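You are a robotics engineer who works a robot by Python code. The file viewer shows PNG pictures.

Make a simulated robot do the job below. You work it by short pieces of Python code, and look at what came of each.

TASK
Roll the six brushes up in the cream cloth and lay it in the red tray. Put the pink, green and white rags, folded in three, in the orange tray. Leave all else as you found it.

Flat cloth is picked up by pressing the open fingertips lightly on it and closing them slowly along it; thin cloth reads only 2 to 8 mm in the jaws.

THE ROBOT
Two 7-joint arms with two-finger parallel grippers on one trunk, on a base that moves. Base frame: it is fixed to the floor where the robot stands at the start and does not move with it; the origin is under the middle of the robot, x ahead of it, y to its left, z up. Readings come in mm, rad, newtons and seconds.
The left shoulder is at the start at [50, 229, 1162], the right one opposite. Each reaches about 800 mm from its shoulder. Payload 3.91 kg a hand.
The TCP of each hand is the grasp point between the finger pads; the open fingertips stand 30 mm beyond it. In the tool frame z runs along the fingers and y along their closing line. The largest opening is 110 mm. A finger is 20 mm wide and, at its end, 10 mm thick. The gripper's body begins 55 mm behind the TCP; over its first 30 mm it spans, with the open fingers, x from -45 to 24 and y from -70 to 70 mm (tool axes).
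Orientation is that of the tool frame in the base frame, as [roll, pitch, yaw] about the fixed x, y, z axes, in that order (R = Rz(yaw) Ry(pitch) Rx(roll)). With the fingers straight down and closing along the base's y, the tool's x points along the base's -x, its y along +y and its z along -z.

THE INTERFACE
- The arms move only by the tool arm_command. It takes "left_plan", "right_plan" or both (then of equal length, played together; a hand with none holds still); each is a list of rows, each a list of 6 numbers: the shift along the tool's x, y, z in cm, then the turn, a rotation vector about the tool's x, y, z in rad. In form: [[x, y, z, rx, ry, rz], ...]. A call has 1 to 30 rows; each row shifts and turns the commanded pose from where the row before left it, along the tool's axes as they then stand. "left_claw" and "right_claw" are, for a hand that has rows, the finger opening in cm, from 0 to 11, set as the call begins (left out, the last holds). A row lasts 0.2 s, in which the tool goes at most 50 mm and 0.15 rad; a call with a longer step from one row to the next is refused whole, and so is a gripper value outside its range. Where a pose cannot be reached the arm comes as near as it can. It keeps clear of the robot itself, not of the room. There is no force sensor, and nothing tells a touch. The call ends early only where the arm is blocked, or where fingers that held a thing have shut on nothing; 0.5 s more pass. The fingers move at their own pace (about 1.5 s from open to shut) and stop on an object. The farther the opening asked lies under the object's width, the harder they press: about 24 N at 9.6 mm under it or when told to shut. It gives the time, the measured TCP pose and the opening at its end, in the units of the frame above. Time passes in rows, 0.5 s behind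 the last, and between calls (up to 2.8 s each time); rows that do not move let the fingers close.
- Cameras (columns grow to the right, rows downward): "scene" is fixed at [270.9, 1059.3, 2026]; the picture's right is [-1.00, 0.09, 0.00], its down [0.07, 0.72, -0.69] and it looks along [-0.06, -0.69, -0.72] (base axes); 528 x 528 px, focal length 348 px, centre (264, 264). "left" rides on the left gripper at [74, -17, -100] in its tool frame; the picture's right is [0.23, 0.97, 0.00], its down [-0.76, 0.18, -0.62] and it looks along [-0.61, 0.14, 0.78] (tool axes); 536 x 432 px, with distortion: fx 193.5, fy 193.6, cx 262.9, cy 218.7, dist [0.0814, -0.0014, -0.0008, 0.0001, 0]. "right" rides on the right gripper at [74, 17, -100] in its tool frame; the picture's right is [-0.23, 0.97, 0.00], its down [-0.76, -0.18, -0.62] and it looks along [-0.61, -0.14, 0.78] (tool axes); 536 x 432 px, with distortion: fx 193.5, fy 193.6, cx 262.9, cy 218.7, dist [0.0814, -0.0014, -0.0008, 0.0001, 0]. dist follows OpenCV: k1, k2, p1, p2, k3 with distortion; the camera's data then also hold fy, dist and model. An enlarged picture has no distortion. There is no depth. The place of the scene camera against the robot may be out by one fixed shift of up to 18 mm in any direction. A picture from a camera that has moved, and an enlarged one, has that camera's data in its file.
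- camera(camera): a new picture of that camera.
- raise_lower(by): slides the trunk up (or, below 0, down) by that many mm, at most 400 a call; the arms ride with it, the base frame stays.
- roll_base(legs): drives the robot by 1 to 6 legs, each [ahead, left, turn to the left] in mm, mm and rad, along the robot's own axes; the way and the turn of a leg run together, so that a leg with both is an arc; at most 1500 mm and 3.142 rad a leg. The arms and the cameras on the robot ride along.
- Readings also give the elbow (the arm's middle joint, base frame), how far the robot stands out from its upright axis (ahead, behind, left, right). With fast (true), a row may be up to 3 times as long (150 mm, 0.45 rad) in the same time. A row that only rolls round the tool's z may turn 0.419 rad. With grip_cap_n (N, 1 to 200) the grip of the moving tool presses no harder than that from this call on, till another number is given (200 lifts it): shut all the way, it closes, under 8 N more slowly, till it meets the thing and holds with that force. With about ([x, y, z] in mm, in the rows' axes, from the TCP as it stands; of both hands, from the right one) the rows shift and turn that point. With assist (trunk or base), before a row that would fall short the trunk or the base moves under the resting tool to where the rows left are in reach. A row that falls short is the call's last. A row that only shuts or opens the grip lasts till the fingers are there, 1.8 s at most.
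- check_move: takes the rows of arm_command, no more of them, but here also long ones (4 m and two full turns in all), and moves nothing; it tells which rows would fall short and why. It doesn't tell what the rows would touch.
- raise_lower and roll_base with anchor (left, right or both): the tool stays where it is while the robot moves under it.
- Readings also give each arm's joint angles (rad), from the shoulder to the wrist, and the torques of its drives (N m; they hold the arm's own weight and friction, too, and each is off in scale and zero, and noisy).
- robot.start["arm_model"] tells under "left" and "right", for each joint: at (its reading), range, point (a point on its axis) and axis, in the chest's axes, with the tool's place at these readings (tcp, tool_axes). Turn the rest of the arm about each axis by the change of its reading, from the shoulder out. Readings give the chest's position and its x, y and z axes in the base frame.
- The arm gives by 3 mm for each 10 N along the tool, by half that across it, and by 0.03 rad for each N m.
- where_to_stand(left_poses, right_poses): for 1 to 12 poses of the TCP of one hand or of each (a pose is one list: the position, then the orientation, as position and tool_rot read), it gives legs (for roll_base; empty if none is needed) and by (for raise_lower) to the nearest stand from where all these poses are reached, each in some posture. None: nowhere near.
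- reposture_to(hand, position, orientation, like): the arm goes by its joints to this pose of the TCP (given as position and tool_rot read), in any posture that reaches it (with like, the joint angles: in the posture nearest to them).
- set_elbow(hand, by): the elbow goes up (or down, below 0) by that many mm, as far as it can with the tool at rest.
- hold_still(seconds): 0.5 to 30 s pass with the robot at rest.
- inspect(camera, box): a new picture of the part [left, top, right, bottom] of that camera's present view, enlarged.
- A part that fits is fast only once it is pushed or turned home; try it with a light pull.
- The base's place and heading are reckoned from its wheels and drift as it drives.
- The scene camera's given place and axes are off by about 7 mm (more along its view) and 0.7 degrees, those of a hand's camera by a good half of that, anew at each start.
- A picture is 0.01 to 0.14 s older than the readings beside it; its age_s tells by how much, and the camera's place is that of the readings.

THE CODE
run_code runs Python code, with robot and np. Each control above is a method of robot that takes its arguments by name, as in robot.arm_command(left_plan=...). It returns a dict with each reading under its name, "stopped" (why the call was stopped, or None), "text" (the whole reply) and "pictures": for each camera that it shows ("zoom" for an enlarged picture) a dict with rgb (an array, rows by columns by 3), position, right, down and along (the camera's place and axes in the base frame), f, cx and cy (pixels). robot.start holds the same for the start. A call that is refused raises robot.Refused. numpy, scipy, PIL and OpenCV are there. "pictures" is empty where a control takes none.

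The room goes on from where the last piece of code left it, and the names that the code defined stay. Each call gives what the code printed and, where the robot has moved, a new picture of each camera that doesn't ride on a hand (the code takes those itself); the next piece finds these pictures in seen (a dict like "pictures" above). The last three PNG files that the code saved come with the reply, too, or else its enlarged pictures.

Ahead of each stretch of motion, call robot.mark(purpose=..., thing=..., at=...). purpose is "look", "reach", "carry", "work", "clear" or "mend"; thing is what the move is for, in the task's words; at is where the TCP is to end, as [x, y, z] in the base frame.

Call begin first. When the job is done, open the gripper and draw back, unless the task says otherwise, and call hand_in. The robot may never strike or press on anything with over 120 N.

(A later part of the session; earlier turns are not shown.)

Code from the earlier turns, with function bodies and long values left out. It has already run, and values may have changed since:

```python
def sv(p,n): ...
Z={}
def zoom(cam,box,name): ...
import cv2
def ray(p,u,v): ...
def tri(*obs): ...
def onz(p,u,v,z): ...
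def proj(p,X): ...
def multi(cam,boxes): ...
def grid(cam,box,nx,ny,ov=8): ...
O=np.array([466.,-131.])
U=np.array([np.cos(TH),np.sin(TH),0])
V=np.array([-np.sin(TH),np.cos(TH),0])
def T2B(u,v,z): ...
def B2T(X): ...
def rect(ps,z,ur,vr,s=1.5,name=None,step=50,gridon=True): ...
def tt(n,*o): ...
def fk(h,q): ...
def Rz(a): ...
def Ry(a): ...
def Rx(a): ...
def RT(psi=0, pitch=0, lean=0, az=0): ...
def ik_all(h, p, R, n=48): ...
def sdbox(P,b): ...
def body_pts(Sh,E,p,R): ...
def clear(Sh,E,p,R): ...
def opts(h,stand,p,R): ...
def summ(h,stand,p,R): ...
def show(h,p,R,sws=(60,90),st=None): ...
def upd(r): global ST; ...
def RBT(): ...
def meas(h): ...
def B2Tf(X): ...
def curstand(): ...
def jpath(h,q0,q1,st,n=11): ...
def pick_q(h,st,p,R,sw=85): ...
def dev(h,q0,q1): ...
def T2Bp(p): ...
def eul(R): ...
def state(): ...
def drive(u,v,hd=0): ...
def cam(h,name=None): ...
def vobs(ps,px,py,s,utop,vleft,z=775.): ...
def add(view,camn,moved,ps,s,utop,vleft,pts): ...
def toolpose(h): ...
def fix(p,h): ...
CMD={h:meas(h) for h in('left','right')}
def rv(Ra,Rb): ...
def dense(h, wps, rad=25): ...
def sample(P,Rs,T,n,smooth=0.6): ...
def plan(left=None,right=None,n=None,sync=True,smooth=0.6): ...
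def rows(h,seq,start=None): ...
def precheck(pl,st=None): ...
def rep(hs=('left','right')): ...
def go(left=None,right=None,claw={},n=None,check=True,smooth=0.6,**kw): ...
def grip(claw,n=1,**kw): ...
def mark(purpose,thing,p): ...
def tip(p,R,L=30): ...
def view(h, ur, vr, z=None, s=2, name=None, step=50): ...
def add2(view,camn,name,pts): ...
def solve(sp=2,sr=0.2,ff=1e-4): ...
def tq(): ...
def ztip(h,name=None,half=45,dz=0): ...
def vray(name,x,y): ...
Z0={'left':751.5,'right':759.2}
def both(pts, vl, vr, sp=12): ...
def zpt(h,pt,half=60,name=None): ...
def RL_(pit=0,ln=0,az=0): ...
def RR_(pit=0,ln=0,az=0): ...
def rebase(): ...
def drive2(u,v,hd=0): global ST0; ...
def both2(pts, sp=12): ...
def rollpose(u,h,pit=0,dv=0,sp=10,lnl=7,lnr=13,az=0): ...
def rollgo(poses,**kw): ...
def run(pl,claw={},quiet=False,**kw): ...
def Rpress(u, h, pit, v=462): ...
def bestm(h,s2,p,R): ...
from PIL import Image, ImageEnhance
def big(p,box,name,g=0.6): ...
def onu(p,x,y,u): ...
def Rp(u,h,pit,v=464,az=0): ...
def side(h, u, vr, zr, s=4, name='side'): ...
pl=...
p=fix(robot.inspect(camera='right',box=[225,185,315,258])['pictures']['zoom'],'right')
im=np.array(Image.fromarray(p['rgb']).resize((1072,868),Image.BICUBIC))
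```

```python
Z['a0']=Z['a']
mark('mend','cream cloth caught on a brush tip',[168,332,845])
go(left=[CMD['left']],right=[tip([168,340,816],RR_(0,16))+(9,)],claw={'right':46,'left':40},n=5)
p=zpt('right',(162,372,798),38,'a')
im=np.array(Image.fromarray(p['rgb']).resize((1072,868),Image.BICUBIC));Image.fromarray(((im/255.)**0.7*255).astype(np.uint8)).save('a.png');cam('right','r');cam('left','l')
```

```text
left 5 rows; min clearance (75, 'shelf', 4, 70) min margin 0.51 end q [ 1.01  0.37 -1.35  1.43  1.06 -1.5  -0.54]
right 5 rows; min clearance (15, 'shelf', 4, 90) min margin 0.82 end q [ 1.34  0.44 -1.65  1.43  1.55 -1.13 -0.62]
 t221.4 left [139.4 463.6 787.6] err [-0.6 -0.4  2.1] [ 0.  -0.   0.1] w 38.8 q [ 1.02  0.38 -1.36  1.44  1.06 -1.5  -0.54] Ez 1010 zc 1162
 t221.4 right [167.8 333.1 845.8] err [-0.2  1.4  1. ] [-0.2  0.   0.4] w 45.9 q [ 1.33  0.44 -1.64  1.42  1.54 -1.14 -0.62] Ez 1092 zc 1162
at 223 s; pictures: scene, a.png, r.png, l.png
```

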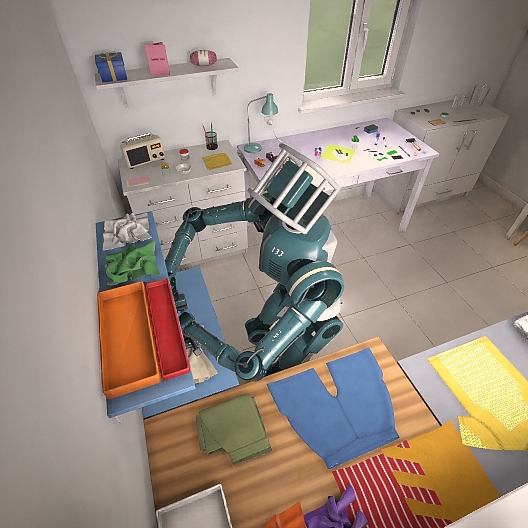

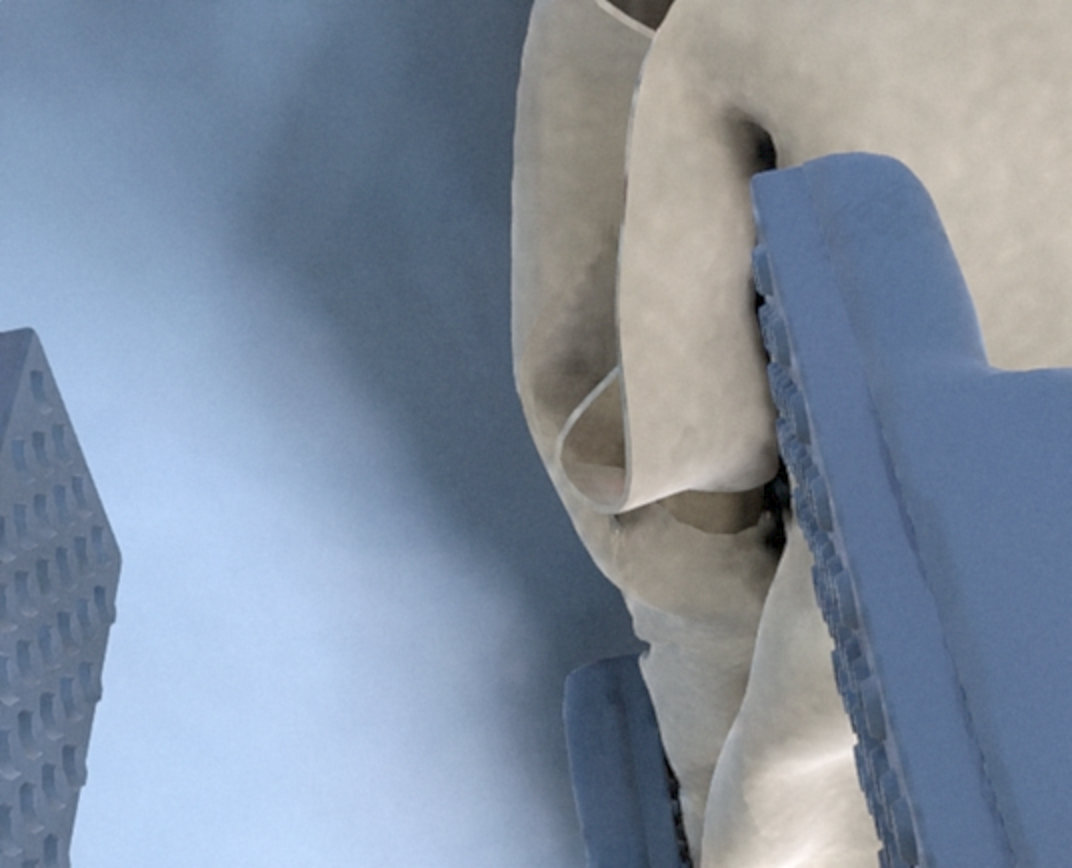

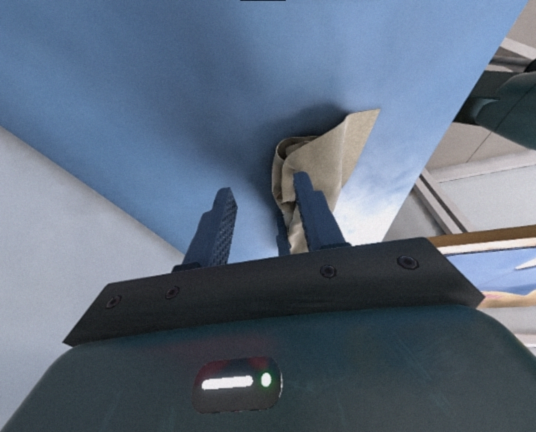

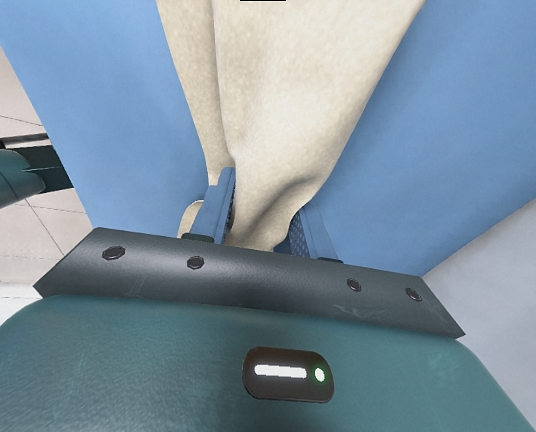

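```python
print(B2T(Z['a']['position']),B2T(Z['a0']['position']),Z['a']['f'])
for nm,a,b in (('point',(627,505),(218,538)),('brush',(715,512),(460,590)),('dimple',(745,115),(482,355))):
    print(nm)
    for z in (785,795,805,815): print('  ',z,B2T(onz(Z['a'],a[0]/2,a[1]/2,z)),B2T(onz(Z['a0'],b[0]/2,b[1]/2,z)))
for z in (785,795,805,815): print('edge',z,[B2T(onz(Z['a'],x/2,y/2,z)) for x,y in ((622,300),(640,80))])
print(tq())
```

```text
[150.5 234.6 922.4] [120.3 217.2 923.3] 1109.6
point
   785 [157.1 398.1 785. ] [176.5 386.2 785. ]
   795 [156.5 386.2 795. ] [172.4 373.9 795. ]
   805 [156.1 374.3 805. ] [168.4 361.7 805. ]
   815 [155.6 362.4 815. ] [164.3 349.5 815. ]
brush
   785 [148.9 401.4 785. ] [155.6 400.4 785. ]
   795 [149.1 389.3 795. ] [153.  387.1 795. ]
   805 [149.1 377.2 805. ] [150.5 373.9 805. ]
   815 [149.2 365.1 815. ] [148.  360.7 815. ]
dimple
   785 [141.7 353.8 785. ] [146.3 366.8 785. ]
   795 [142.4 345.2 795. ] [144.3 355.9 795. ]
   805 [143.  336.5 805. ] [142.4 345.2 805. ]
   815 [143.6 327.8 815. ] [140.6 334.4 815. ]
edge 785 [array([153.8, 371.2, 785. ]), array([149.3, 348.3, 785. ])]
edge 795 [array([153.6, 361.2, 795. ]), array([149.4, 340.1, 795. ])]
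edge 805 [array([153.4, 351.3, 805. ]), array([149.5, 331.8, 805. ])]
edge 815 [array([153.1, 341.4, 815. ]), array([149.6, 323.5, 815. ])]
  tq {'left': [12.44, 0.6, 5.57, 2.58, 0.03, -0.2, -0.05], 'right': [18.24, -0.23, 4.24, 2.14, -0.07, 0.3, 0.16]}
None
at 223 s; pictures: none, as the robot has not moved
```

```python
Z['a0']=Z['a']
go(right=[tip([152,352,816],RR_(0,16))+(9,)])
p=zpt('right',(152,372,803),34,'a')
im=np.array(Image.fromarray(p['rgb']).resize((1072,868),Image.BICUBIC));Image.fromarray(((im/255.)**0.7*255).astype(np.uint8)).save('a.png')
```

```text
right 3 rows; min clearance (16, 'shelf', 0, 90) min margin 0.84 end q [ 1.34  0.44 -1.66  1.49  1.52 -1.12 -0.55]
 t223.5 right [151.8 344.3 846.7] err [-0.2  0.6  1.9] [-0.2 -0.1  0.4] w 45.9 q [ 1.35  0.44 -1.67  1.49  1.52 -1.12 -0.55] Ez 1096 zc 1162
at 224 s; pictures: scene, a.png
```

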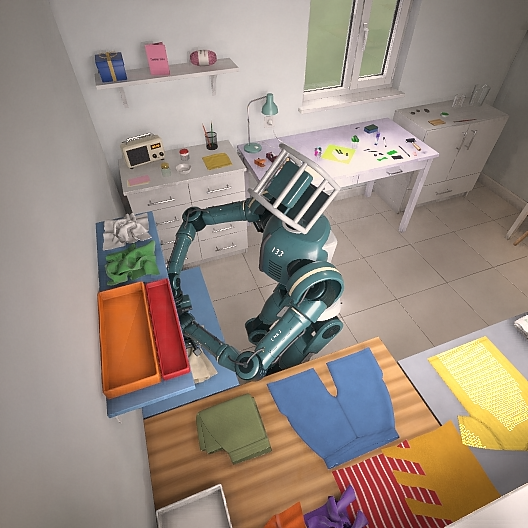

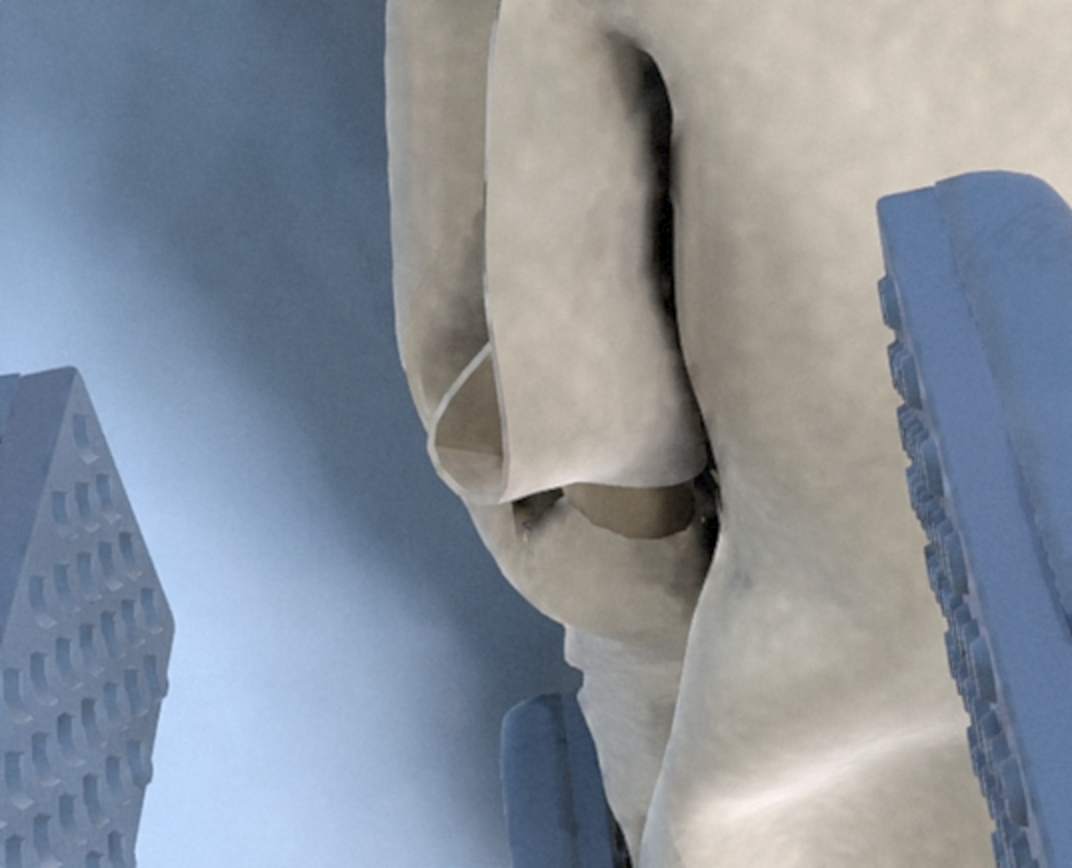

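```python
for nm,a,b in (('point',(503,500),(627,505)),('mouth',(430,440),(558,447)),('brush',(645,538),(725,533)),('brushL',(565,490),(657,503)),('dimple',(632,42),(748,118)),('left finger',(556,693),(638,654))):
    tt(nm,(Z['a'],a[0]/2,a[1]/2),(Z['a0'],b[0]/2,b[1]/2))
```

```text
point [521.  275.3 801.1] T [156.3 379.  801.1] [0.1, 0.1]
mouth [525.9 277.4 792.9] T [161.6 379.8 792.9] [0.3, 0.3]
brush [507.6 294.9 787.8] T [148.3 401.4 787.8] [0.0, 0.0]
brushL [514.9 289.1 788.4] T [153.9 393.9 788.4] [0.5, 0.5]
dimple [512.3 249.2 782.8] T [141.3 356.  782.8] [0.1, 0.1]
left finger [513.8 313.8 788.6] T [159.1 418.1 788.6] [0.5, 0.5]
at 224 s; pictures: none, as the robot has not moved
```

```python
tt('lf',(Z['a'],503/2,722/2),(Z['a0'],566/2,685/2))
for u,v,z in ((169,454,765),(159,454,765),(169,446,765)):
    print(u,v,z,proj(Z['a'],T2B(u,v,z))[0]*2,proj(Z['a0'],T2B(u,v,z))[0]*2)
```

```text
lf [516.2 343.7 769.8] T [169.  446.4 769.8] [0.1, 0.1]
169 454 765 [515.83 727.9 ] [572.35 687.87]
159 454 765 [608.24 711.94] [653.85 674.06]
169 446 765 [499.99 683.25] [562.06 649.78]
at 224 s; pictures: none, as the robot has not moved
```

```python
go(left=[CMD['left']],right=[tip([154,366,810],RR_(0,16))+(8,),tip([154,372,790.5],RR_(0,16))+(6,)],claw={'right':28,'left':33})
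ztip('right','a')
grip({'right':0},n=3)
ztip('right','b'); rep()
```

```text
left 6 rows; min clearance (75, 'shelf', 5, 70) min margin 0.51 end q [ 1.01  0.37 -1.35  1.43  1.06 -1.5  -0.54]
right 6 rows; min clearance (21, 'shelf', 0, 90) min margin 0.77 end q [ 1.3   0.36 -1.69  1.4   1.5  -1.08 -0.55]
STOPPED stopped in row 5 (left hand): the held thing left the tool; the commanded pose is now the measured one
 t225.0 left [138.5 463.7 787. ] err [0. 0. 0.] [0. 0. 0.] w 33.3 q [ 1.01  0.38 -1.36  1.45  1.06 -1.49 -0.53] Ez 1009 zc 1162
 t225.0 right [153.5 361.3 831. ] err [0. 0. 0.] [0. 0. 0.] w 27.9 q [ 1.32  0.38 -1.68  1.43  1.5  -1.1  -0.55] Ez 1086 zc 1162
 t226.8 right [153.3 361.3 831.3] err [-0.2  0.1  0.3] [-0.  -0.   0.1] w 0.0 q [ 1.32  0.38 -1.68  1.43  1.5  -1.1  -0.55] Ez 1086 zc 1162
 t226.8 left [138.8 463.6 787.3] err [ 0.3 -0.2  0.3] [ 0.   0.1 -0. ] w 33.3 q [ 1.01  0.38 -1.36  1.44  1.06 -1.49 -0.53] Ez 1009 zc 1162
 t226.8 right [153.3 361.3 831.3] err [-0.2  0.1  0.3] [-0.  -0.   0.1] w 0.0 q [ 1.32  0.38 -1.68  1.43  1.5  -1.1  -0.55] Ez 1086 zc 1162
at 227 s; pictures: scene, a.png, b.png
```

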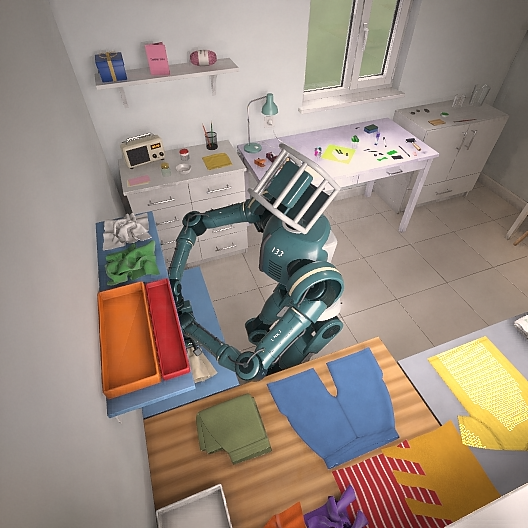

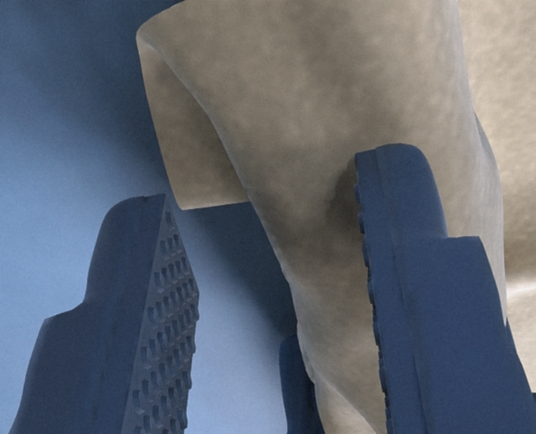

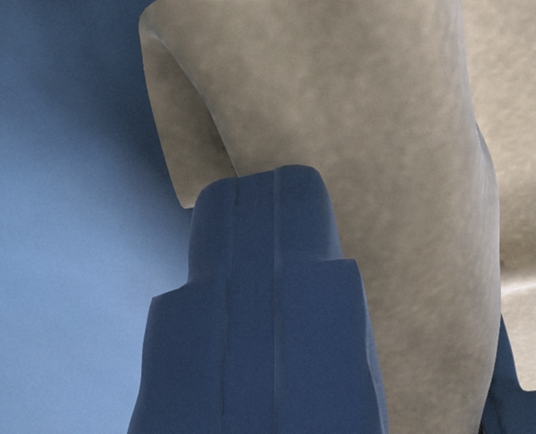

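```python
cam('right','r');cam('left','l');zpt('right',(140,365,780),62,'a')
```

```text
at 227 s; pictures: r.png, l.png, a.png
```

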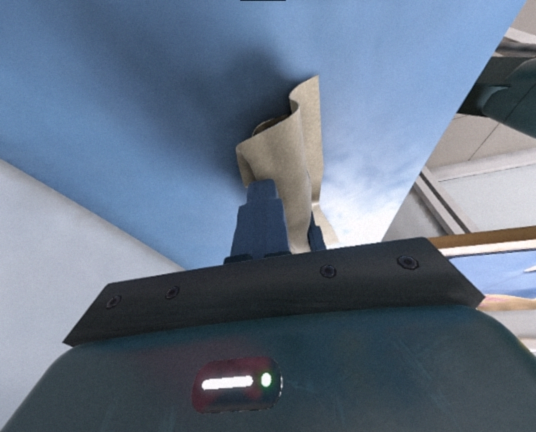

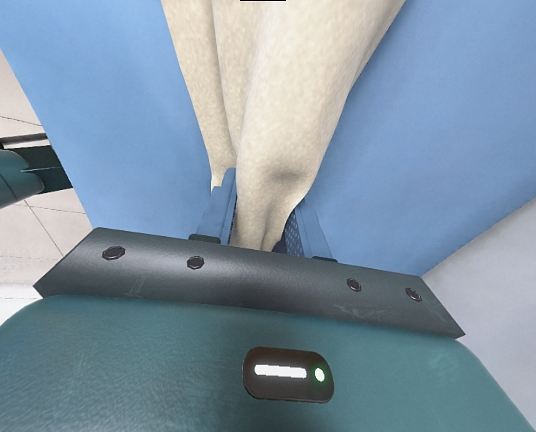

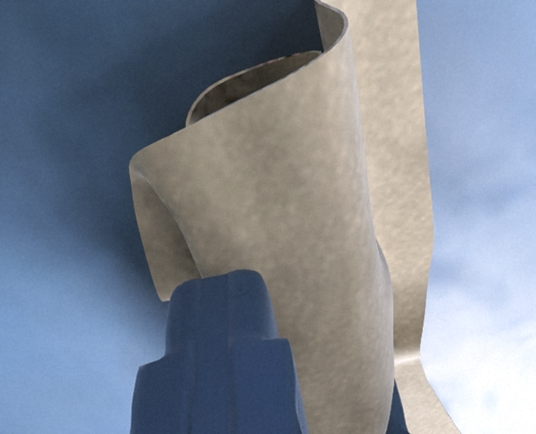

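```python
Z['a0']=Z['a']
go(right=[tip([185,362,806],RR_(0,16))+(9,)],claw={'right':50})
p=zpt('right',(160,375,775),50,'a')
im=np.array(Image.fromarray(p['rgb']).resize((1072,868),Image.BICUBIC));Image.fromarray(((im/255.)**0.7*255).astype(np.uint8)).save('a.png');cam('right','r')
```

```text
right 4 rows; min clearance (17, 'shelf', 3, 90) min margin 0.74 end q [ 1.33  0.34 -1.66  1.29  1.57 -1.12 -0.66]
 t228.0 right [184.8 354.3 834.9] err [-0.2  0.6  0.1] [-0.2  0.1 -0.1] w 50.3 q [ 1.32  0.34 -1.64  1.29  1.55 -1.13 -0.66] Ez 1085 zc 1162
at 228 s; pictures: scene, a.png, r.png
```

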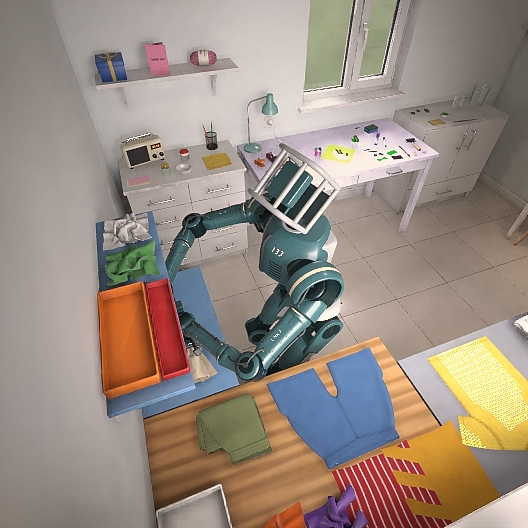

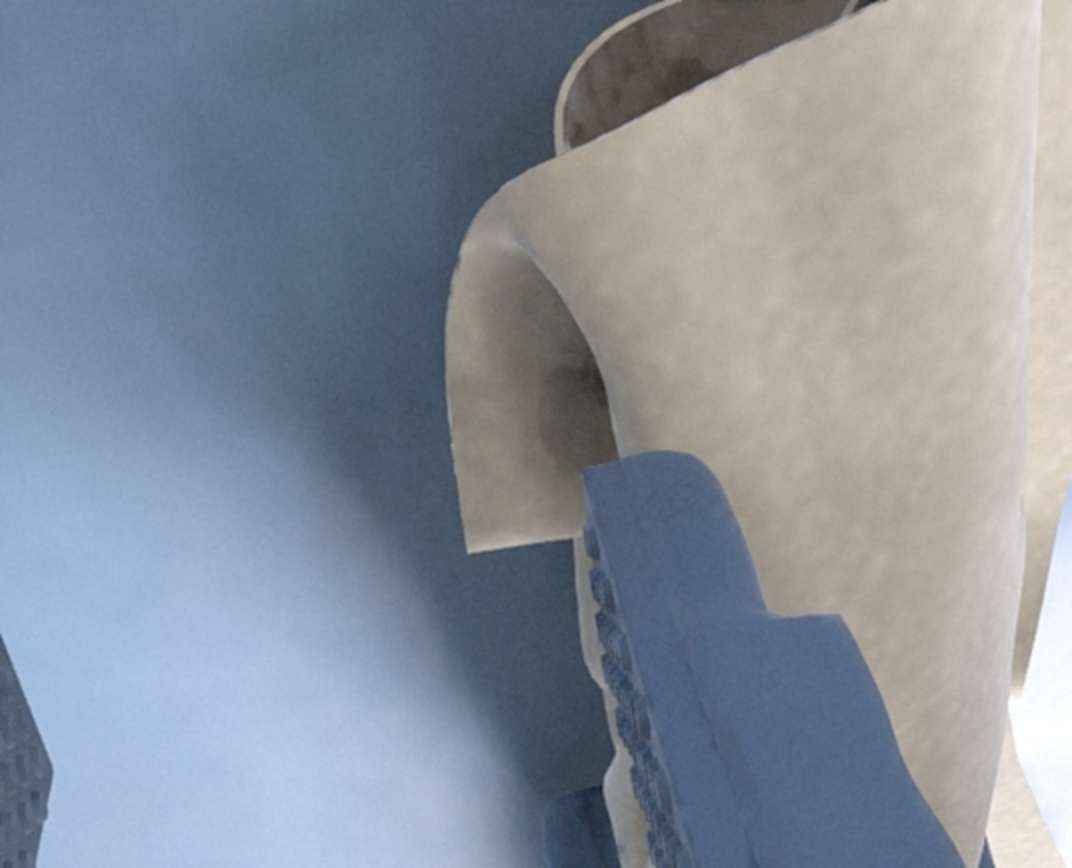

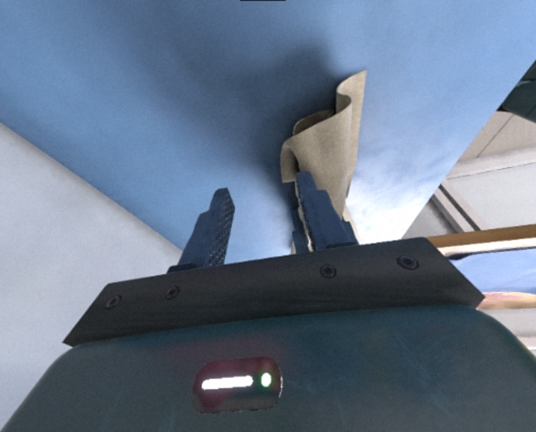

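```python
for nm,a,b in (('point',(468,552),(163,301)),('bend',(508,232),(140,168)),('tube',(556,152),(187,126))):
    tt(nm,(Z['a'],a[0]/2,a[1]/2),(Z['a0'],b[0],b[1]))
```

```text
point [534.3 277.2 787.7] T [169.6 377.5 787.7] [0.1, 0.1]
bend [537.3 234.6 796.8] T [161.7 335.5 796.8] [0.4, 0.4]
tube [528.  243.7 769.2] T [155.1 346.7 769.2] [1.1, 1.1]
at 228 s; pictures: none, as the robot has not moved
```

```python
view('right',(50,200),(300,460),z=761,s=4,name='vr'); view('left',(40,220),(400,570),z=754,s=4,name='vl'); view('scene',(20,180),(440,620),z=757,s=4,name='vs')
```

```text
at 228 s; pictures: vr.png, vl.png, vs.png
```

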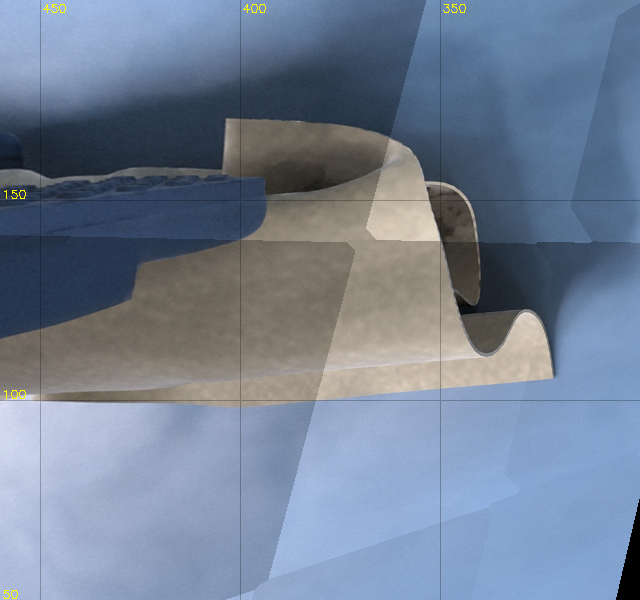

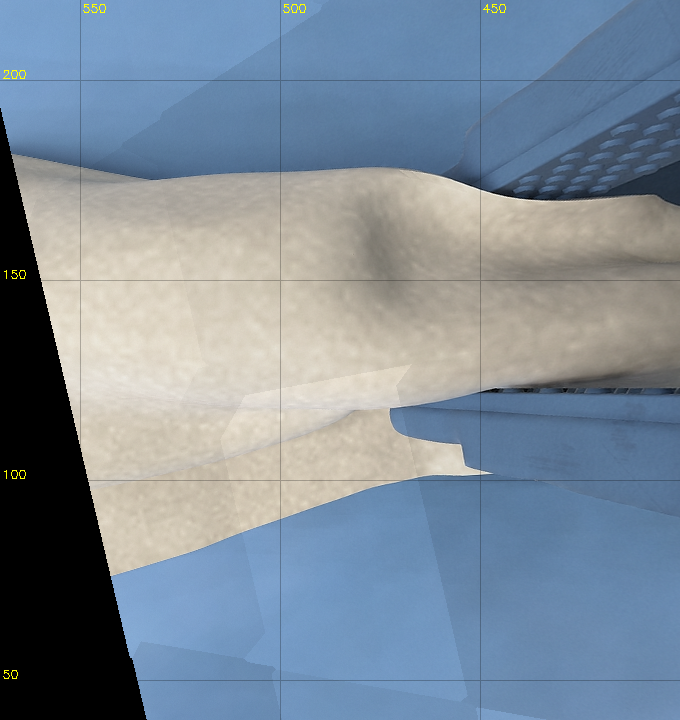

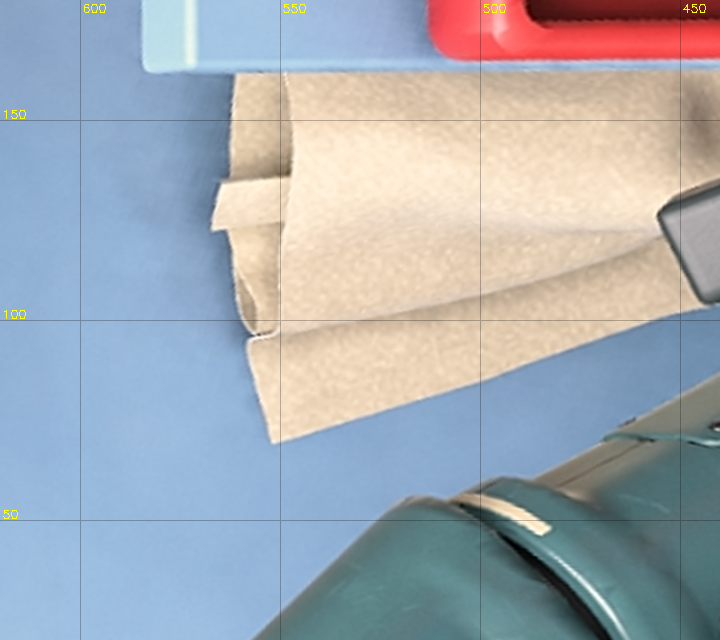

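```python
mark('mend','corner of the cream cloth',[106,337,789])
pl=plan(right=[tip([150,322,815],RT(55,3,8))+(30,),tip([102,334,800],RT(5,2))+(30,),tip([104,337,772],RT(0,0))+(14,)]);precheck(pl)
run(pl,claw={'right':38})
cam('right','r');view('right',(70,150),(295,385),z=761,s=6,name='vr')
```

```text
right 14 rows; min clearance (18, 'shelf', 0, 90) min margin 0.66 end q [ 1.28  0.36 -1.74  1.57  1.29 -1.31  1.26]
 t231.4 right [103.9 337.1 801.7] err [-0.1  0.1 -0.3] [ 0.2 -0.1  0. ] w 38.4 q [ 1.28  0.36 -1.73  1.57  1.29 -1.31  1.26] Ez 1073 zc 1162
at 232 s; pictures: scene, r.png, vr.png
```

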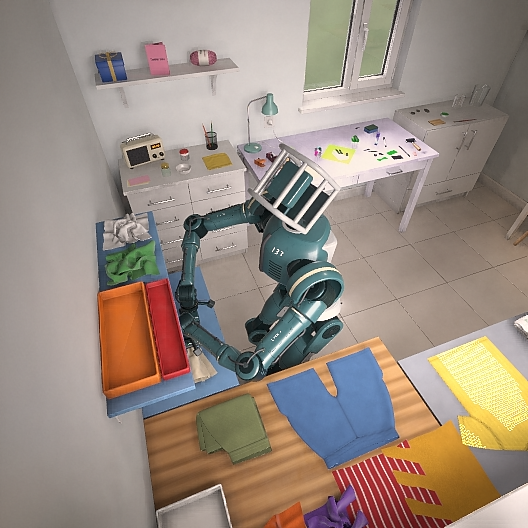

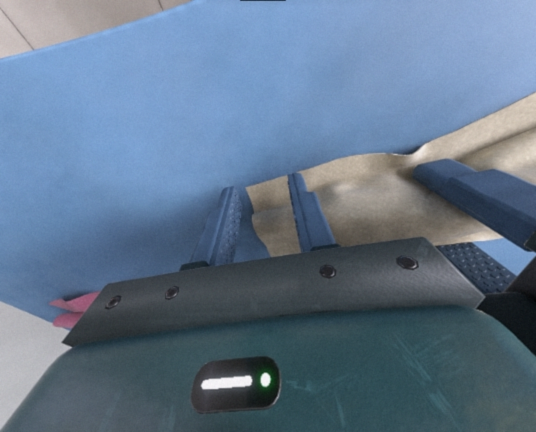

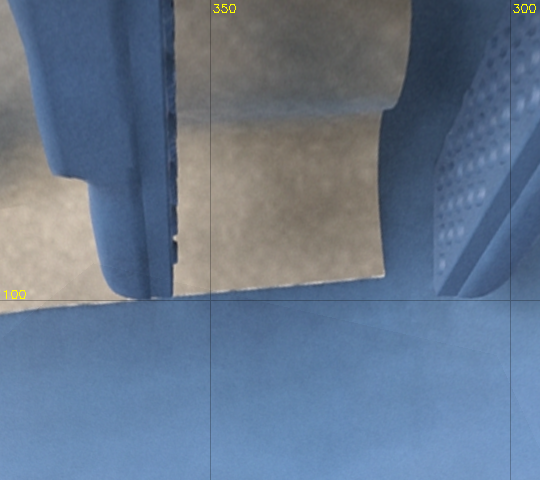

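```python
r=go(right=[tip([108,336,763],RT(0,0))+(6,),tip([108,336,757.3],RT(0,0))+(4,)])
if not r['stopped']:
    r=go(right=[tip([108,342,757.3],RT(0,0))+(1,)],claw={'right':0},n=9,grip_cap_n=7,check=False)
    r=grip({'right':0},n=1,grip_cap_n=200)
ztip('right','a')
```

```text
right 4 rows; min clearance (66, 'shelf', 0, 90) min margin 0.70 end q [ 1.26  0.34 -1.75  1.52  1.28 -1.29  1.24]
 t233.3 right [108.1 336.4 788.9] err [0.1 0.4 1.6] [ 0.2 -0.2  0.1] w 38.1 q [ 1.26  0.35 -1.74  1.53  1.27 -1.29  1.24] Ez 1066 zc 1162
 t237.8 right [108.7 342.1 788.9] err [0.7 0.1 1.6] [-0.  -0.   0.1] w 2.0 q [ 1.25  0.33 -1.73  1.51  1.28 -1.3   1.24] Ez 1065 zc 1162
 t238.3 right [108.5 342.5 788.9] err [0.5 0.5 1.6] [-0.  -0.1  0.1] w 1.7 q [ 1.25  0.33 -1.73  1.51  1.27 -1.3   1.24] Ez 1065 zc 1162
at 238 s; pictures: scene, a.png
```

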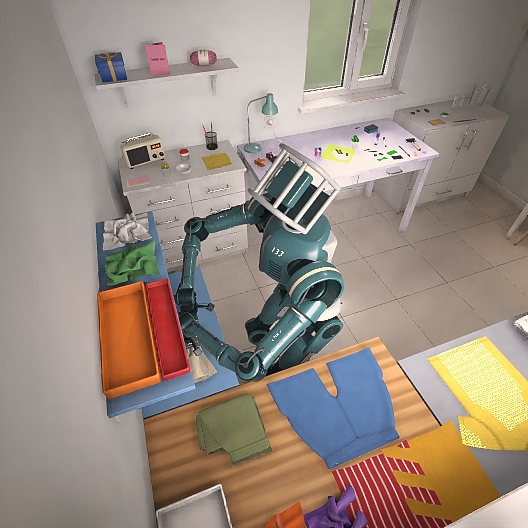

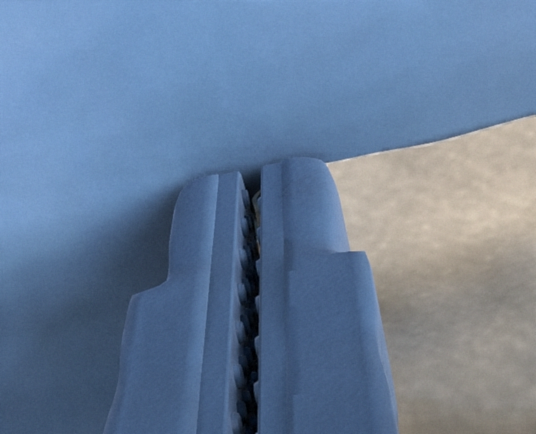

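```python
mark('mend','corner of the cream cloth',[85,556,782])
r=go(left=[tip([139,464,762],RL_(0))+(3,),tip([135,470,810],RL_(0))+(16,)],claw={'left':62},grip_cap_n=200,quiet=True)
r=go(left=[tip([105,530,812],RT(-60,4))+(30,),tip([82,558,800],RT(0,3,0,10))+(30,),tip([83,557,768],RT(0,0,0,14))+(14,)],claw={'left':38})
cam('left','l');view('left',(40,130),(510,600),z=753,s=6,name='vl');view('scene',(20,180),(400,620),z=757,s=4,name='vs')
```

```text
left 5 rows; min clearance (20, 'shelf', 4, 70) min margin 0.40 end q [ 1.08  0.42 -1.31  1.56  1.12 -1.61 -0.5 ]
left 16 rows; min clearance (22, 'shelf', 0, 70) min margin 0.40 end q [ 0.84  0.7  -1.2   1.81  1.02 -1.56  1.25]
 t243.9 left [ 83.  557.3 798.1] err [0.  0.3 0.1] [-0.  -0.1 -0. ] w 38.4 q [ 0.73  0.66 -1.05  1.81  0.94 -1.64  1.2 ] Ez 978 zc 1161
at 244 s; pictures: scene, l.png, vl.png, vs.png
```

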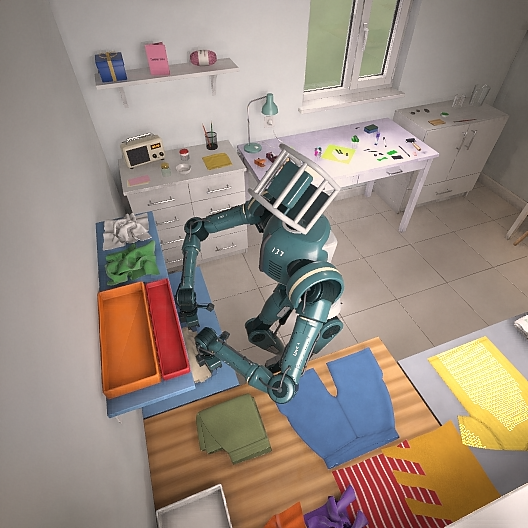

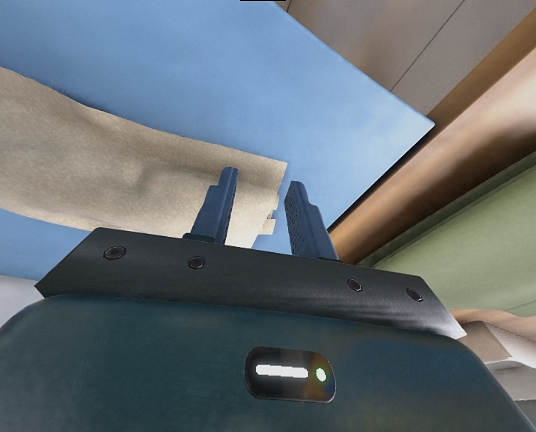

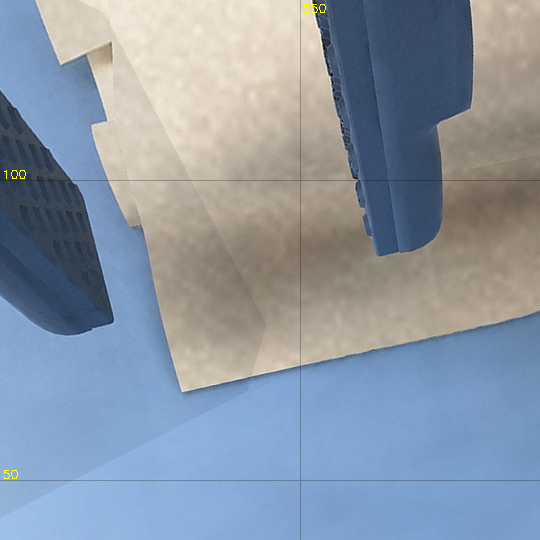

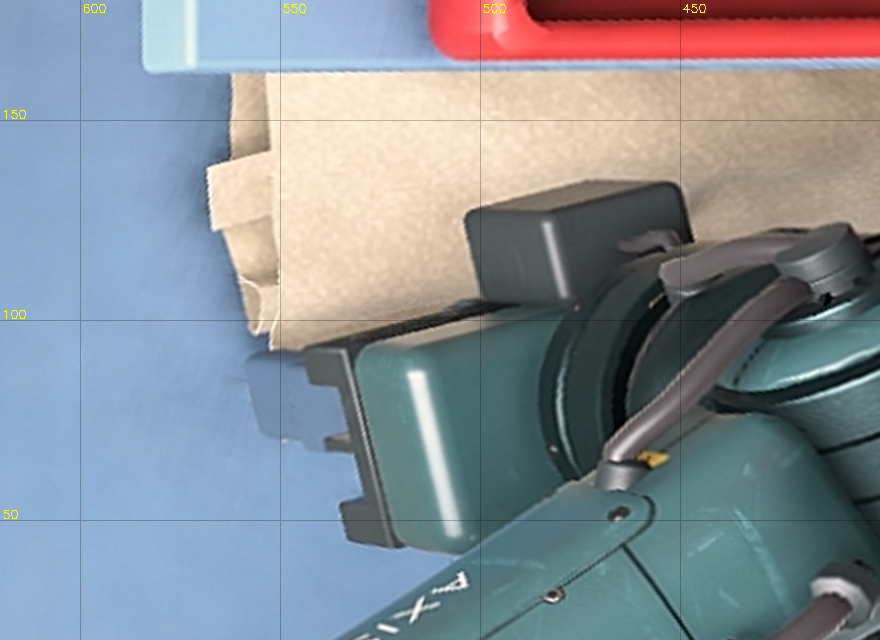

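```python
R=RT(0,0,0,13)
r=go(left=[tip([79,557.5,756],R)+(7,),tip([79,557.5,749.8],R)+(4,)])
if not r['stopped']:
    r=go(left=[tip([80.3,552,749.8],R)+(1,)],claw={'left':0},n=9,grip_cap_n=7,check=False)
    r=grip({'left':0},n=1,grip_cap_n=200)
cam('left','l');cam('right','r')
def FL(pts,sp=20):
    # (uL,vL,uR,vR,h,pitch)
    return dict(left=[tip([q[0],q[1],Z0['left']+q[4]],RT(0,q[5]))+(q[6] if len(q)>6 else sp,) for q in pts],right=[tip([q[2],q[3],Z0['right']+q[4]],RT(0,q[5]))+(q[6] if len(q)>6 else sp,) for q in pts])
pts=[(90,556,108,340,40,12),(130,560,138,338,85,28),(190,562,193,338,100,36),(260,562,263,338,65,32),(303,562,306,338,22,24),(308,562,311,338,8,20,10)]
pl=plan(**FL(pts));precheck(pl)
```

```text
left 4 rows; min clearance (71, 'wood', 3, 65) min margin 0.40 end q [ 0.73  0.67 -1.11  1.79  0.93 -1.58  1.19]
 t245.4 left [ 79.1 557.8 781.4] err [0.1 0.3 1.6] [0.1 0.1 0.1] w 38.4 q [ 0.71  0.66 -1.07  1.79  0.92 -1.61  1.18] Ez 973 zc 1161
 t249.7 left [ 79.9 552.9 781.5] err [-0.4  0.9  1.7] [ 0.1 -0.1  0.2] w 7.1 q [ 0.71  0.65 -1.07  1.78  0.91 -1.61  1.19] Ez 971 zc 1161
 t250.0 left [ 79.9 552.9 781.5] err [-0.4  0.9  1.7] [ 0.1 -0.1  0.2] w 7.1 q [ 0.71  0.65 -1.07  1.78  0.91 -1.61  1.19] Ez 971 zc 1161
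left 17 rows; min clearance (42, 'shelf', 10, 65) min margin 0.42 end q [ 1.01  0.36 -1.14  1.    0.82 -1.17  0.62]
right 17 rows; min clearance (32, 'shelf', 12, 90) min margin 0.45 end q [ 1.27  0.05 -1.68  0.75  1.17 -1.02  0.85]
at 250 s; pictures: scene, l.png, r.png
```

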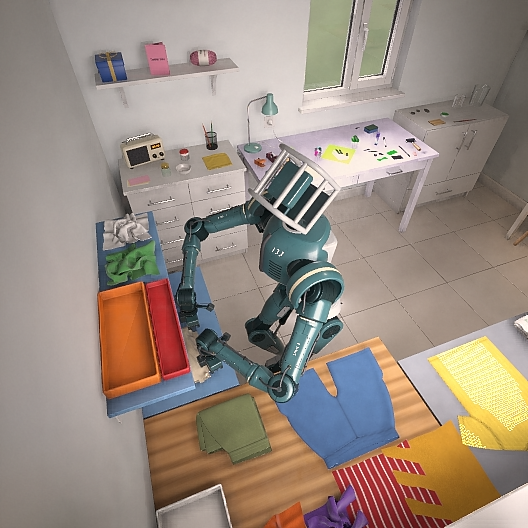

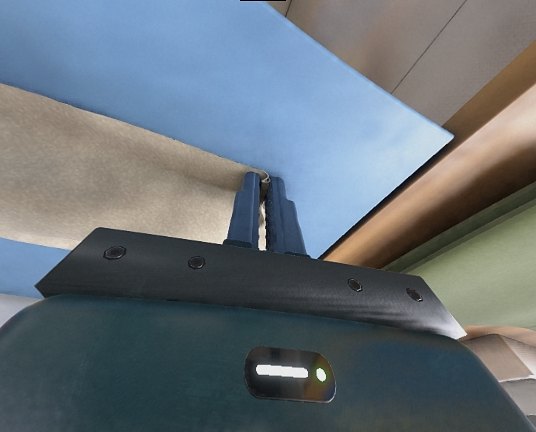

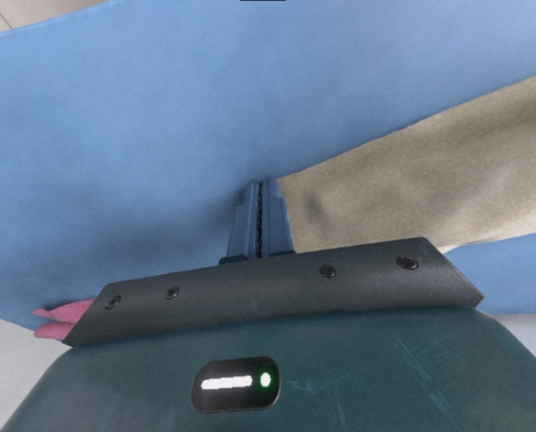

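```python
mark('mend','outer flap of the cream cloth',[300,450,795])
r=go(**FL([(84,554,106,341,12,3,8),(100,557,112,340,50,16,16)]))
cam('left','l');cam('right','r');view('scene',(20,180),(400,620),z=757,s=4,name='vs')
```

```text
left 9 rows; min clearance (75, 'wood', 0, 65) min margin 0.42 end q [ 0.73  0.75 -1.07  2.02  0.74 -1.56  1.07]
right 9 rows; min clearance (65, 'shelf', 6, 90) min margin 0.67 end q [ 1.33  0.41 -1.75  1.81  1.   -1.34  1.51]
 t252.3 left [ 92.1 557.4 831. ] err [0.3 0.4 0.7] [-0.2 -0.1 -0.1] w 7.1 q [ 0.74  0.75 -1.09  2.02  0.74 -1.55  1.08] Ez 991 zc 1162
 t252.3 right [103.9 340.4 838.6] err [0.1 0.4 0.6] [-0.1 -0.1 -0.3] w 1.7 q [ 1.35  0.4  -1.77  1.81  1.01 -1.33  1.53] Ez 1093 zc 1162
at 252 s; pictures: scene, l.png, r.png, vs.png
```

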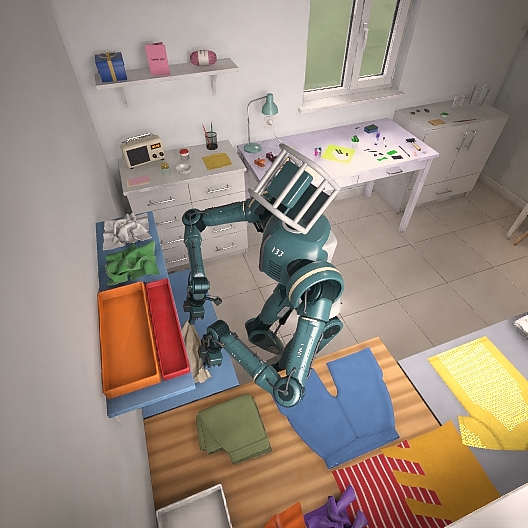

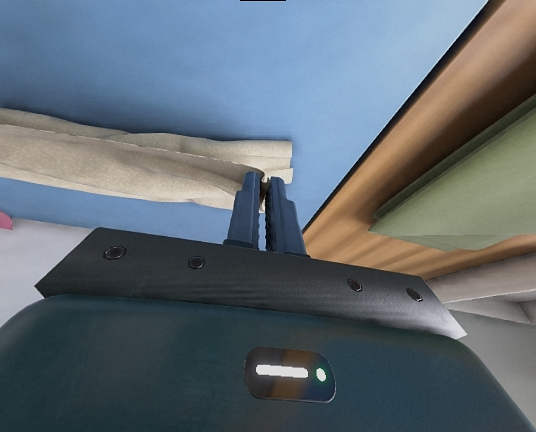

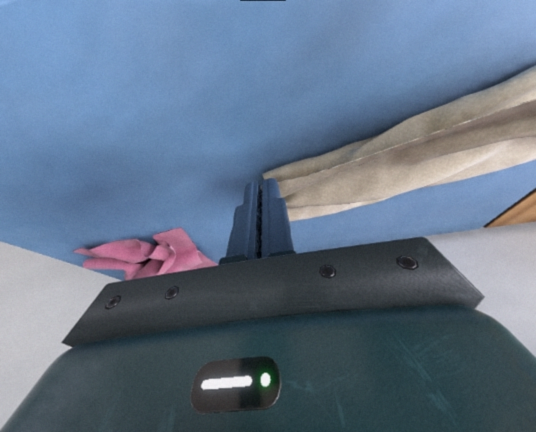

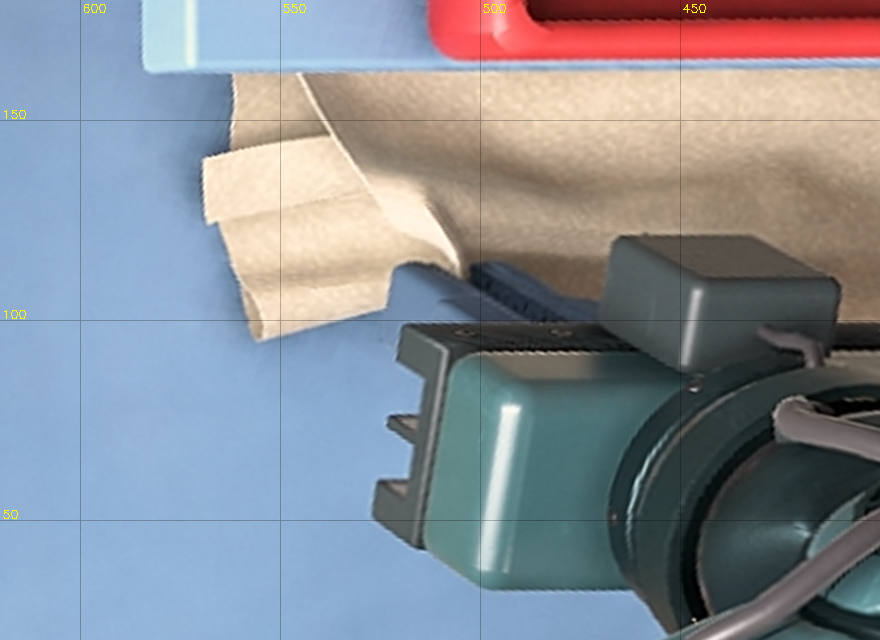

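```python
r=go(**FL([(140,560,145,338,82,28),(195,561,198,337,92,34),(255,561,258,337,55,32),(280,561,283,337,25,26,14)]))
cam('left','l');cam('right','r');view('scene',(20,180),(290,620),z=760,s=3,name='vs')
```

```text
left 12 rows; min clearance (47, 'shelf', 6, 65) min margin 0.47 end q [ 0.92  0.49 -1.12  1.33  0.68 -1.19  0.79]
right 12 rows; min clearance (39, 'shelf', 6, 90) min margin 0.61 end q [ 1.28  0.21 -1.69  1.14  0.95 -1.06  1.14]
 t255.3 left [267.2 560.6 803.6] err [ 0.4 -0.4  0.1] [-0.2 -0.   0. ] w 7.1 q [ 0.91  0.49 -1.11  1.32  0.68 -1.19  0.78] Ez 997 zc 1163
 t255.3 right [269.3 338.  810.9] err [-0.6  1.  -0.3] [-0.  -0.2 -0.1] w 1.7 q [ 1.31  0.2  -1.77  1.14  0.99 -1.02  1.17] Ez 1080 zc 1163
at 255 s; pictures: scene, l.png, r.png, vs.png
```

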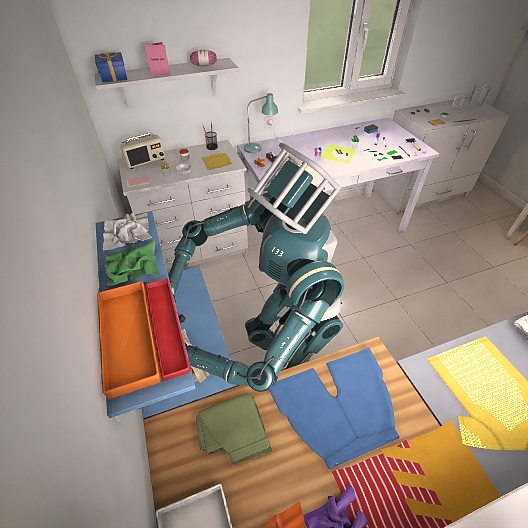

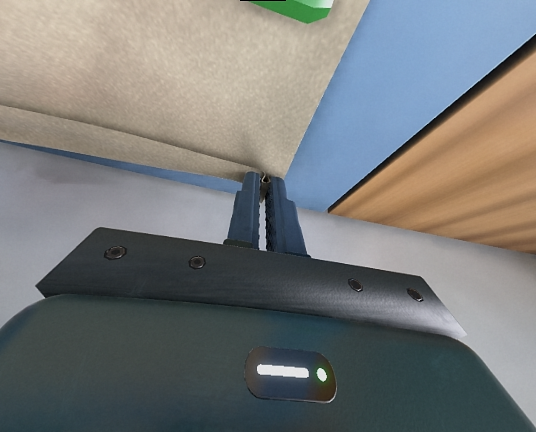

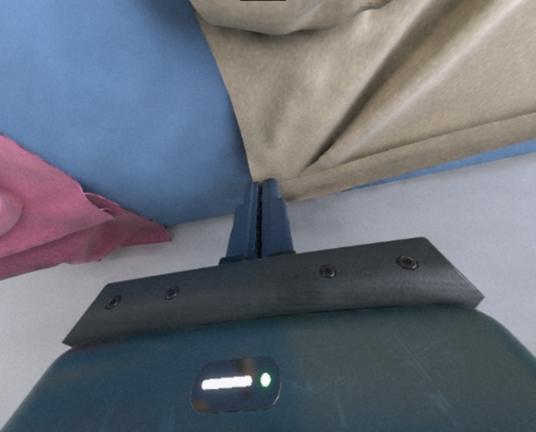

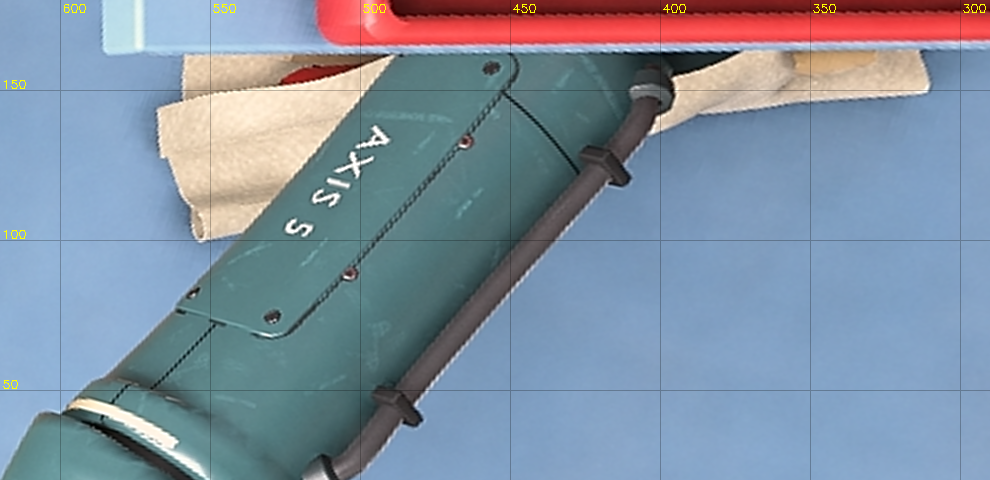

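```python
view('left',(150,340),(420,620),z=756,s=3,name='vl');view('right',(150,340),(280,480),z=763,s=3,name='vr')
```

```text
at 255 s; pictures: vl.png, vr.png
```

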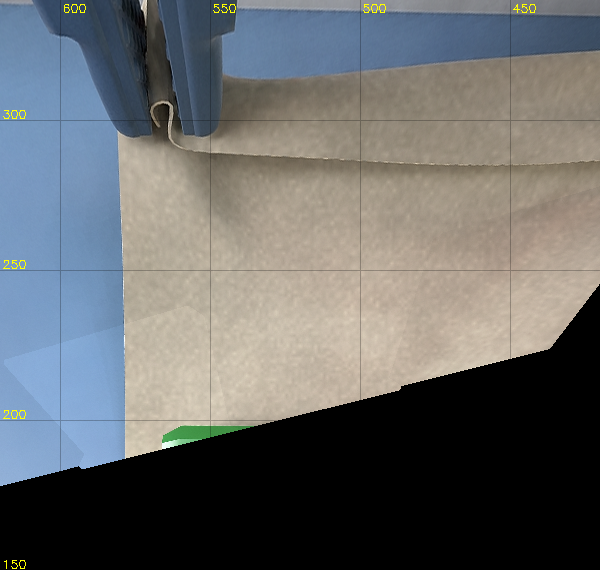

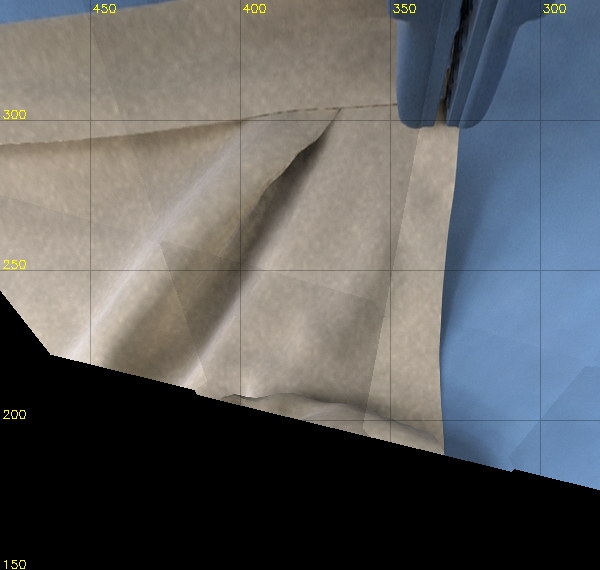

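```python
r=go(**FL([(282,561,272,339,12,14,10),(283,561,270,339,4,6,6)]))
mark('clear','outer flap of the cream cloth',[170,450,840])
grip({'left':17,'right':13},n=1,quiet=True)
r=go(**FL([(282,561,269,339,30,10,12),(235,561,225,339,62,14,25),(165,540,160,350,66,12,30)]))
cam('left','l');cam('right','r')
view('left',(70,340),(420,620),z=760,s=3,name='vl');view('right',(70,340),(280,480),z=767,s=3,name='vr')
```

```text
left 9 rows; min clearance (53, 'wall', 8, 65) min margin 0.67 end q [ 1.08  0.27 -1.15  0.8   1.   -1.34  0.48]
right 9 rows; min clearance (27, 'shelf', 8, 95) min margin 0.40 end q [ 1.3   0.   -1.75  0.66  1.48 -1.17  0.7 ]
 t257.5 left [279.1 560.6 785.4] err [-0.8 -0.4  0.1] [-0.2 -0.   0.2] w 7.1 q [ 1.05  0.26 -1.08  0.81  0.93 -1.36  0.47] Ez 1020 zc 1162
 t257.5 right [267.2 339.9 792.8] err [ 0.3  0.9 -0.2] [-0.1 -0.1  0.1] w 1.7 q [ 1.26  0.   -1.63  0.65  1.35 -1.21  0.7 ] Ez 1068 zc 1162
left 7 rows; min clearance (20, 'shelf', 5, 60) min margin 0.39 end q [ 0.85  0.57 -1.02  1.72  0.83 -1.62  0.91]
right 7 rows; min clearance (8, 'shelf', 3, 90) min margin 0.46 end q [ 1.37  0.33 -1.69  1.57  1.17 -1.33  1.31]
 t260.1 left [158.2 540.7 847.6] err [-0.6  0.7  0.8] [ 0.  -0.3  0.1] w 17.0 q [ 0.9   0.59 -1.08  1.72  0.86 -1.58  0.95] Ez 1002 zc 1162
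 t260.1 right [153.4 350.2 854.4] err [-0.4  0.2 -0.1] [ 0.  -0.3  0.1] w 12.9 q [ 1.4   0.33 -1.74  1.58  1.19 -1.29  1.33] Ez 1108 zc 1162
at 260 s; pictures: scene, r.png, vl.png, vr.png
```

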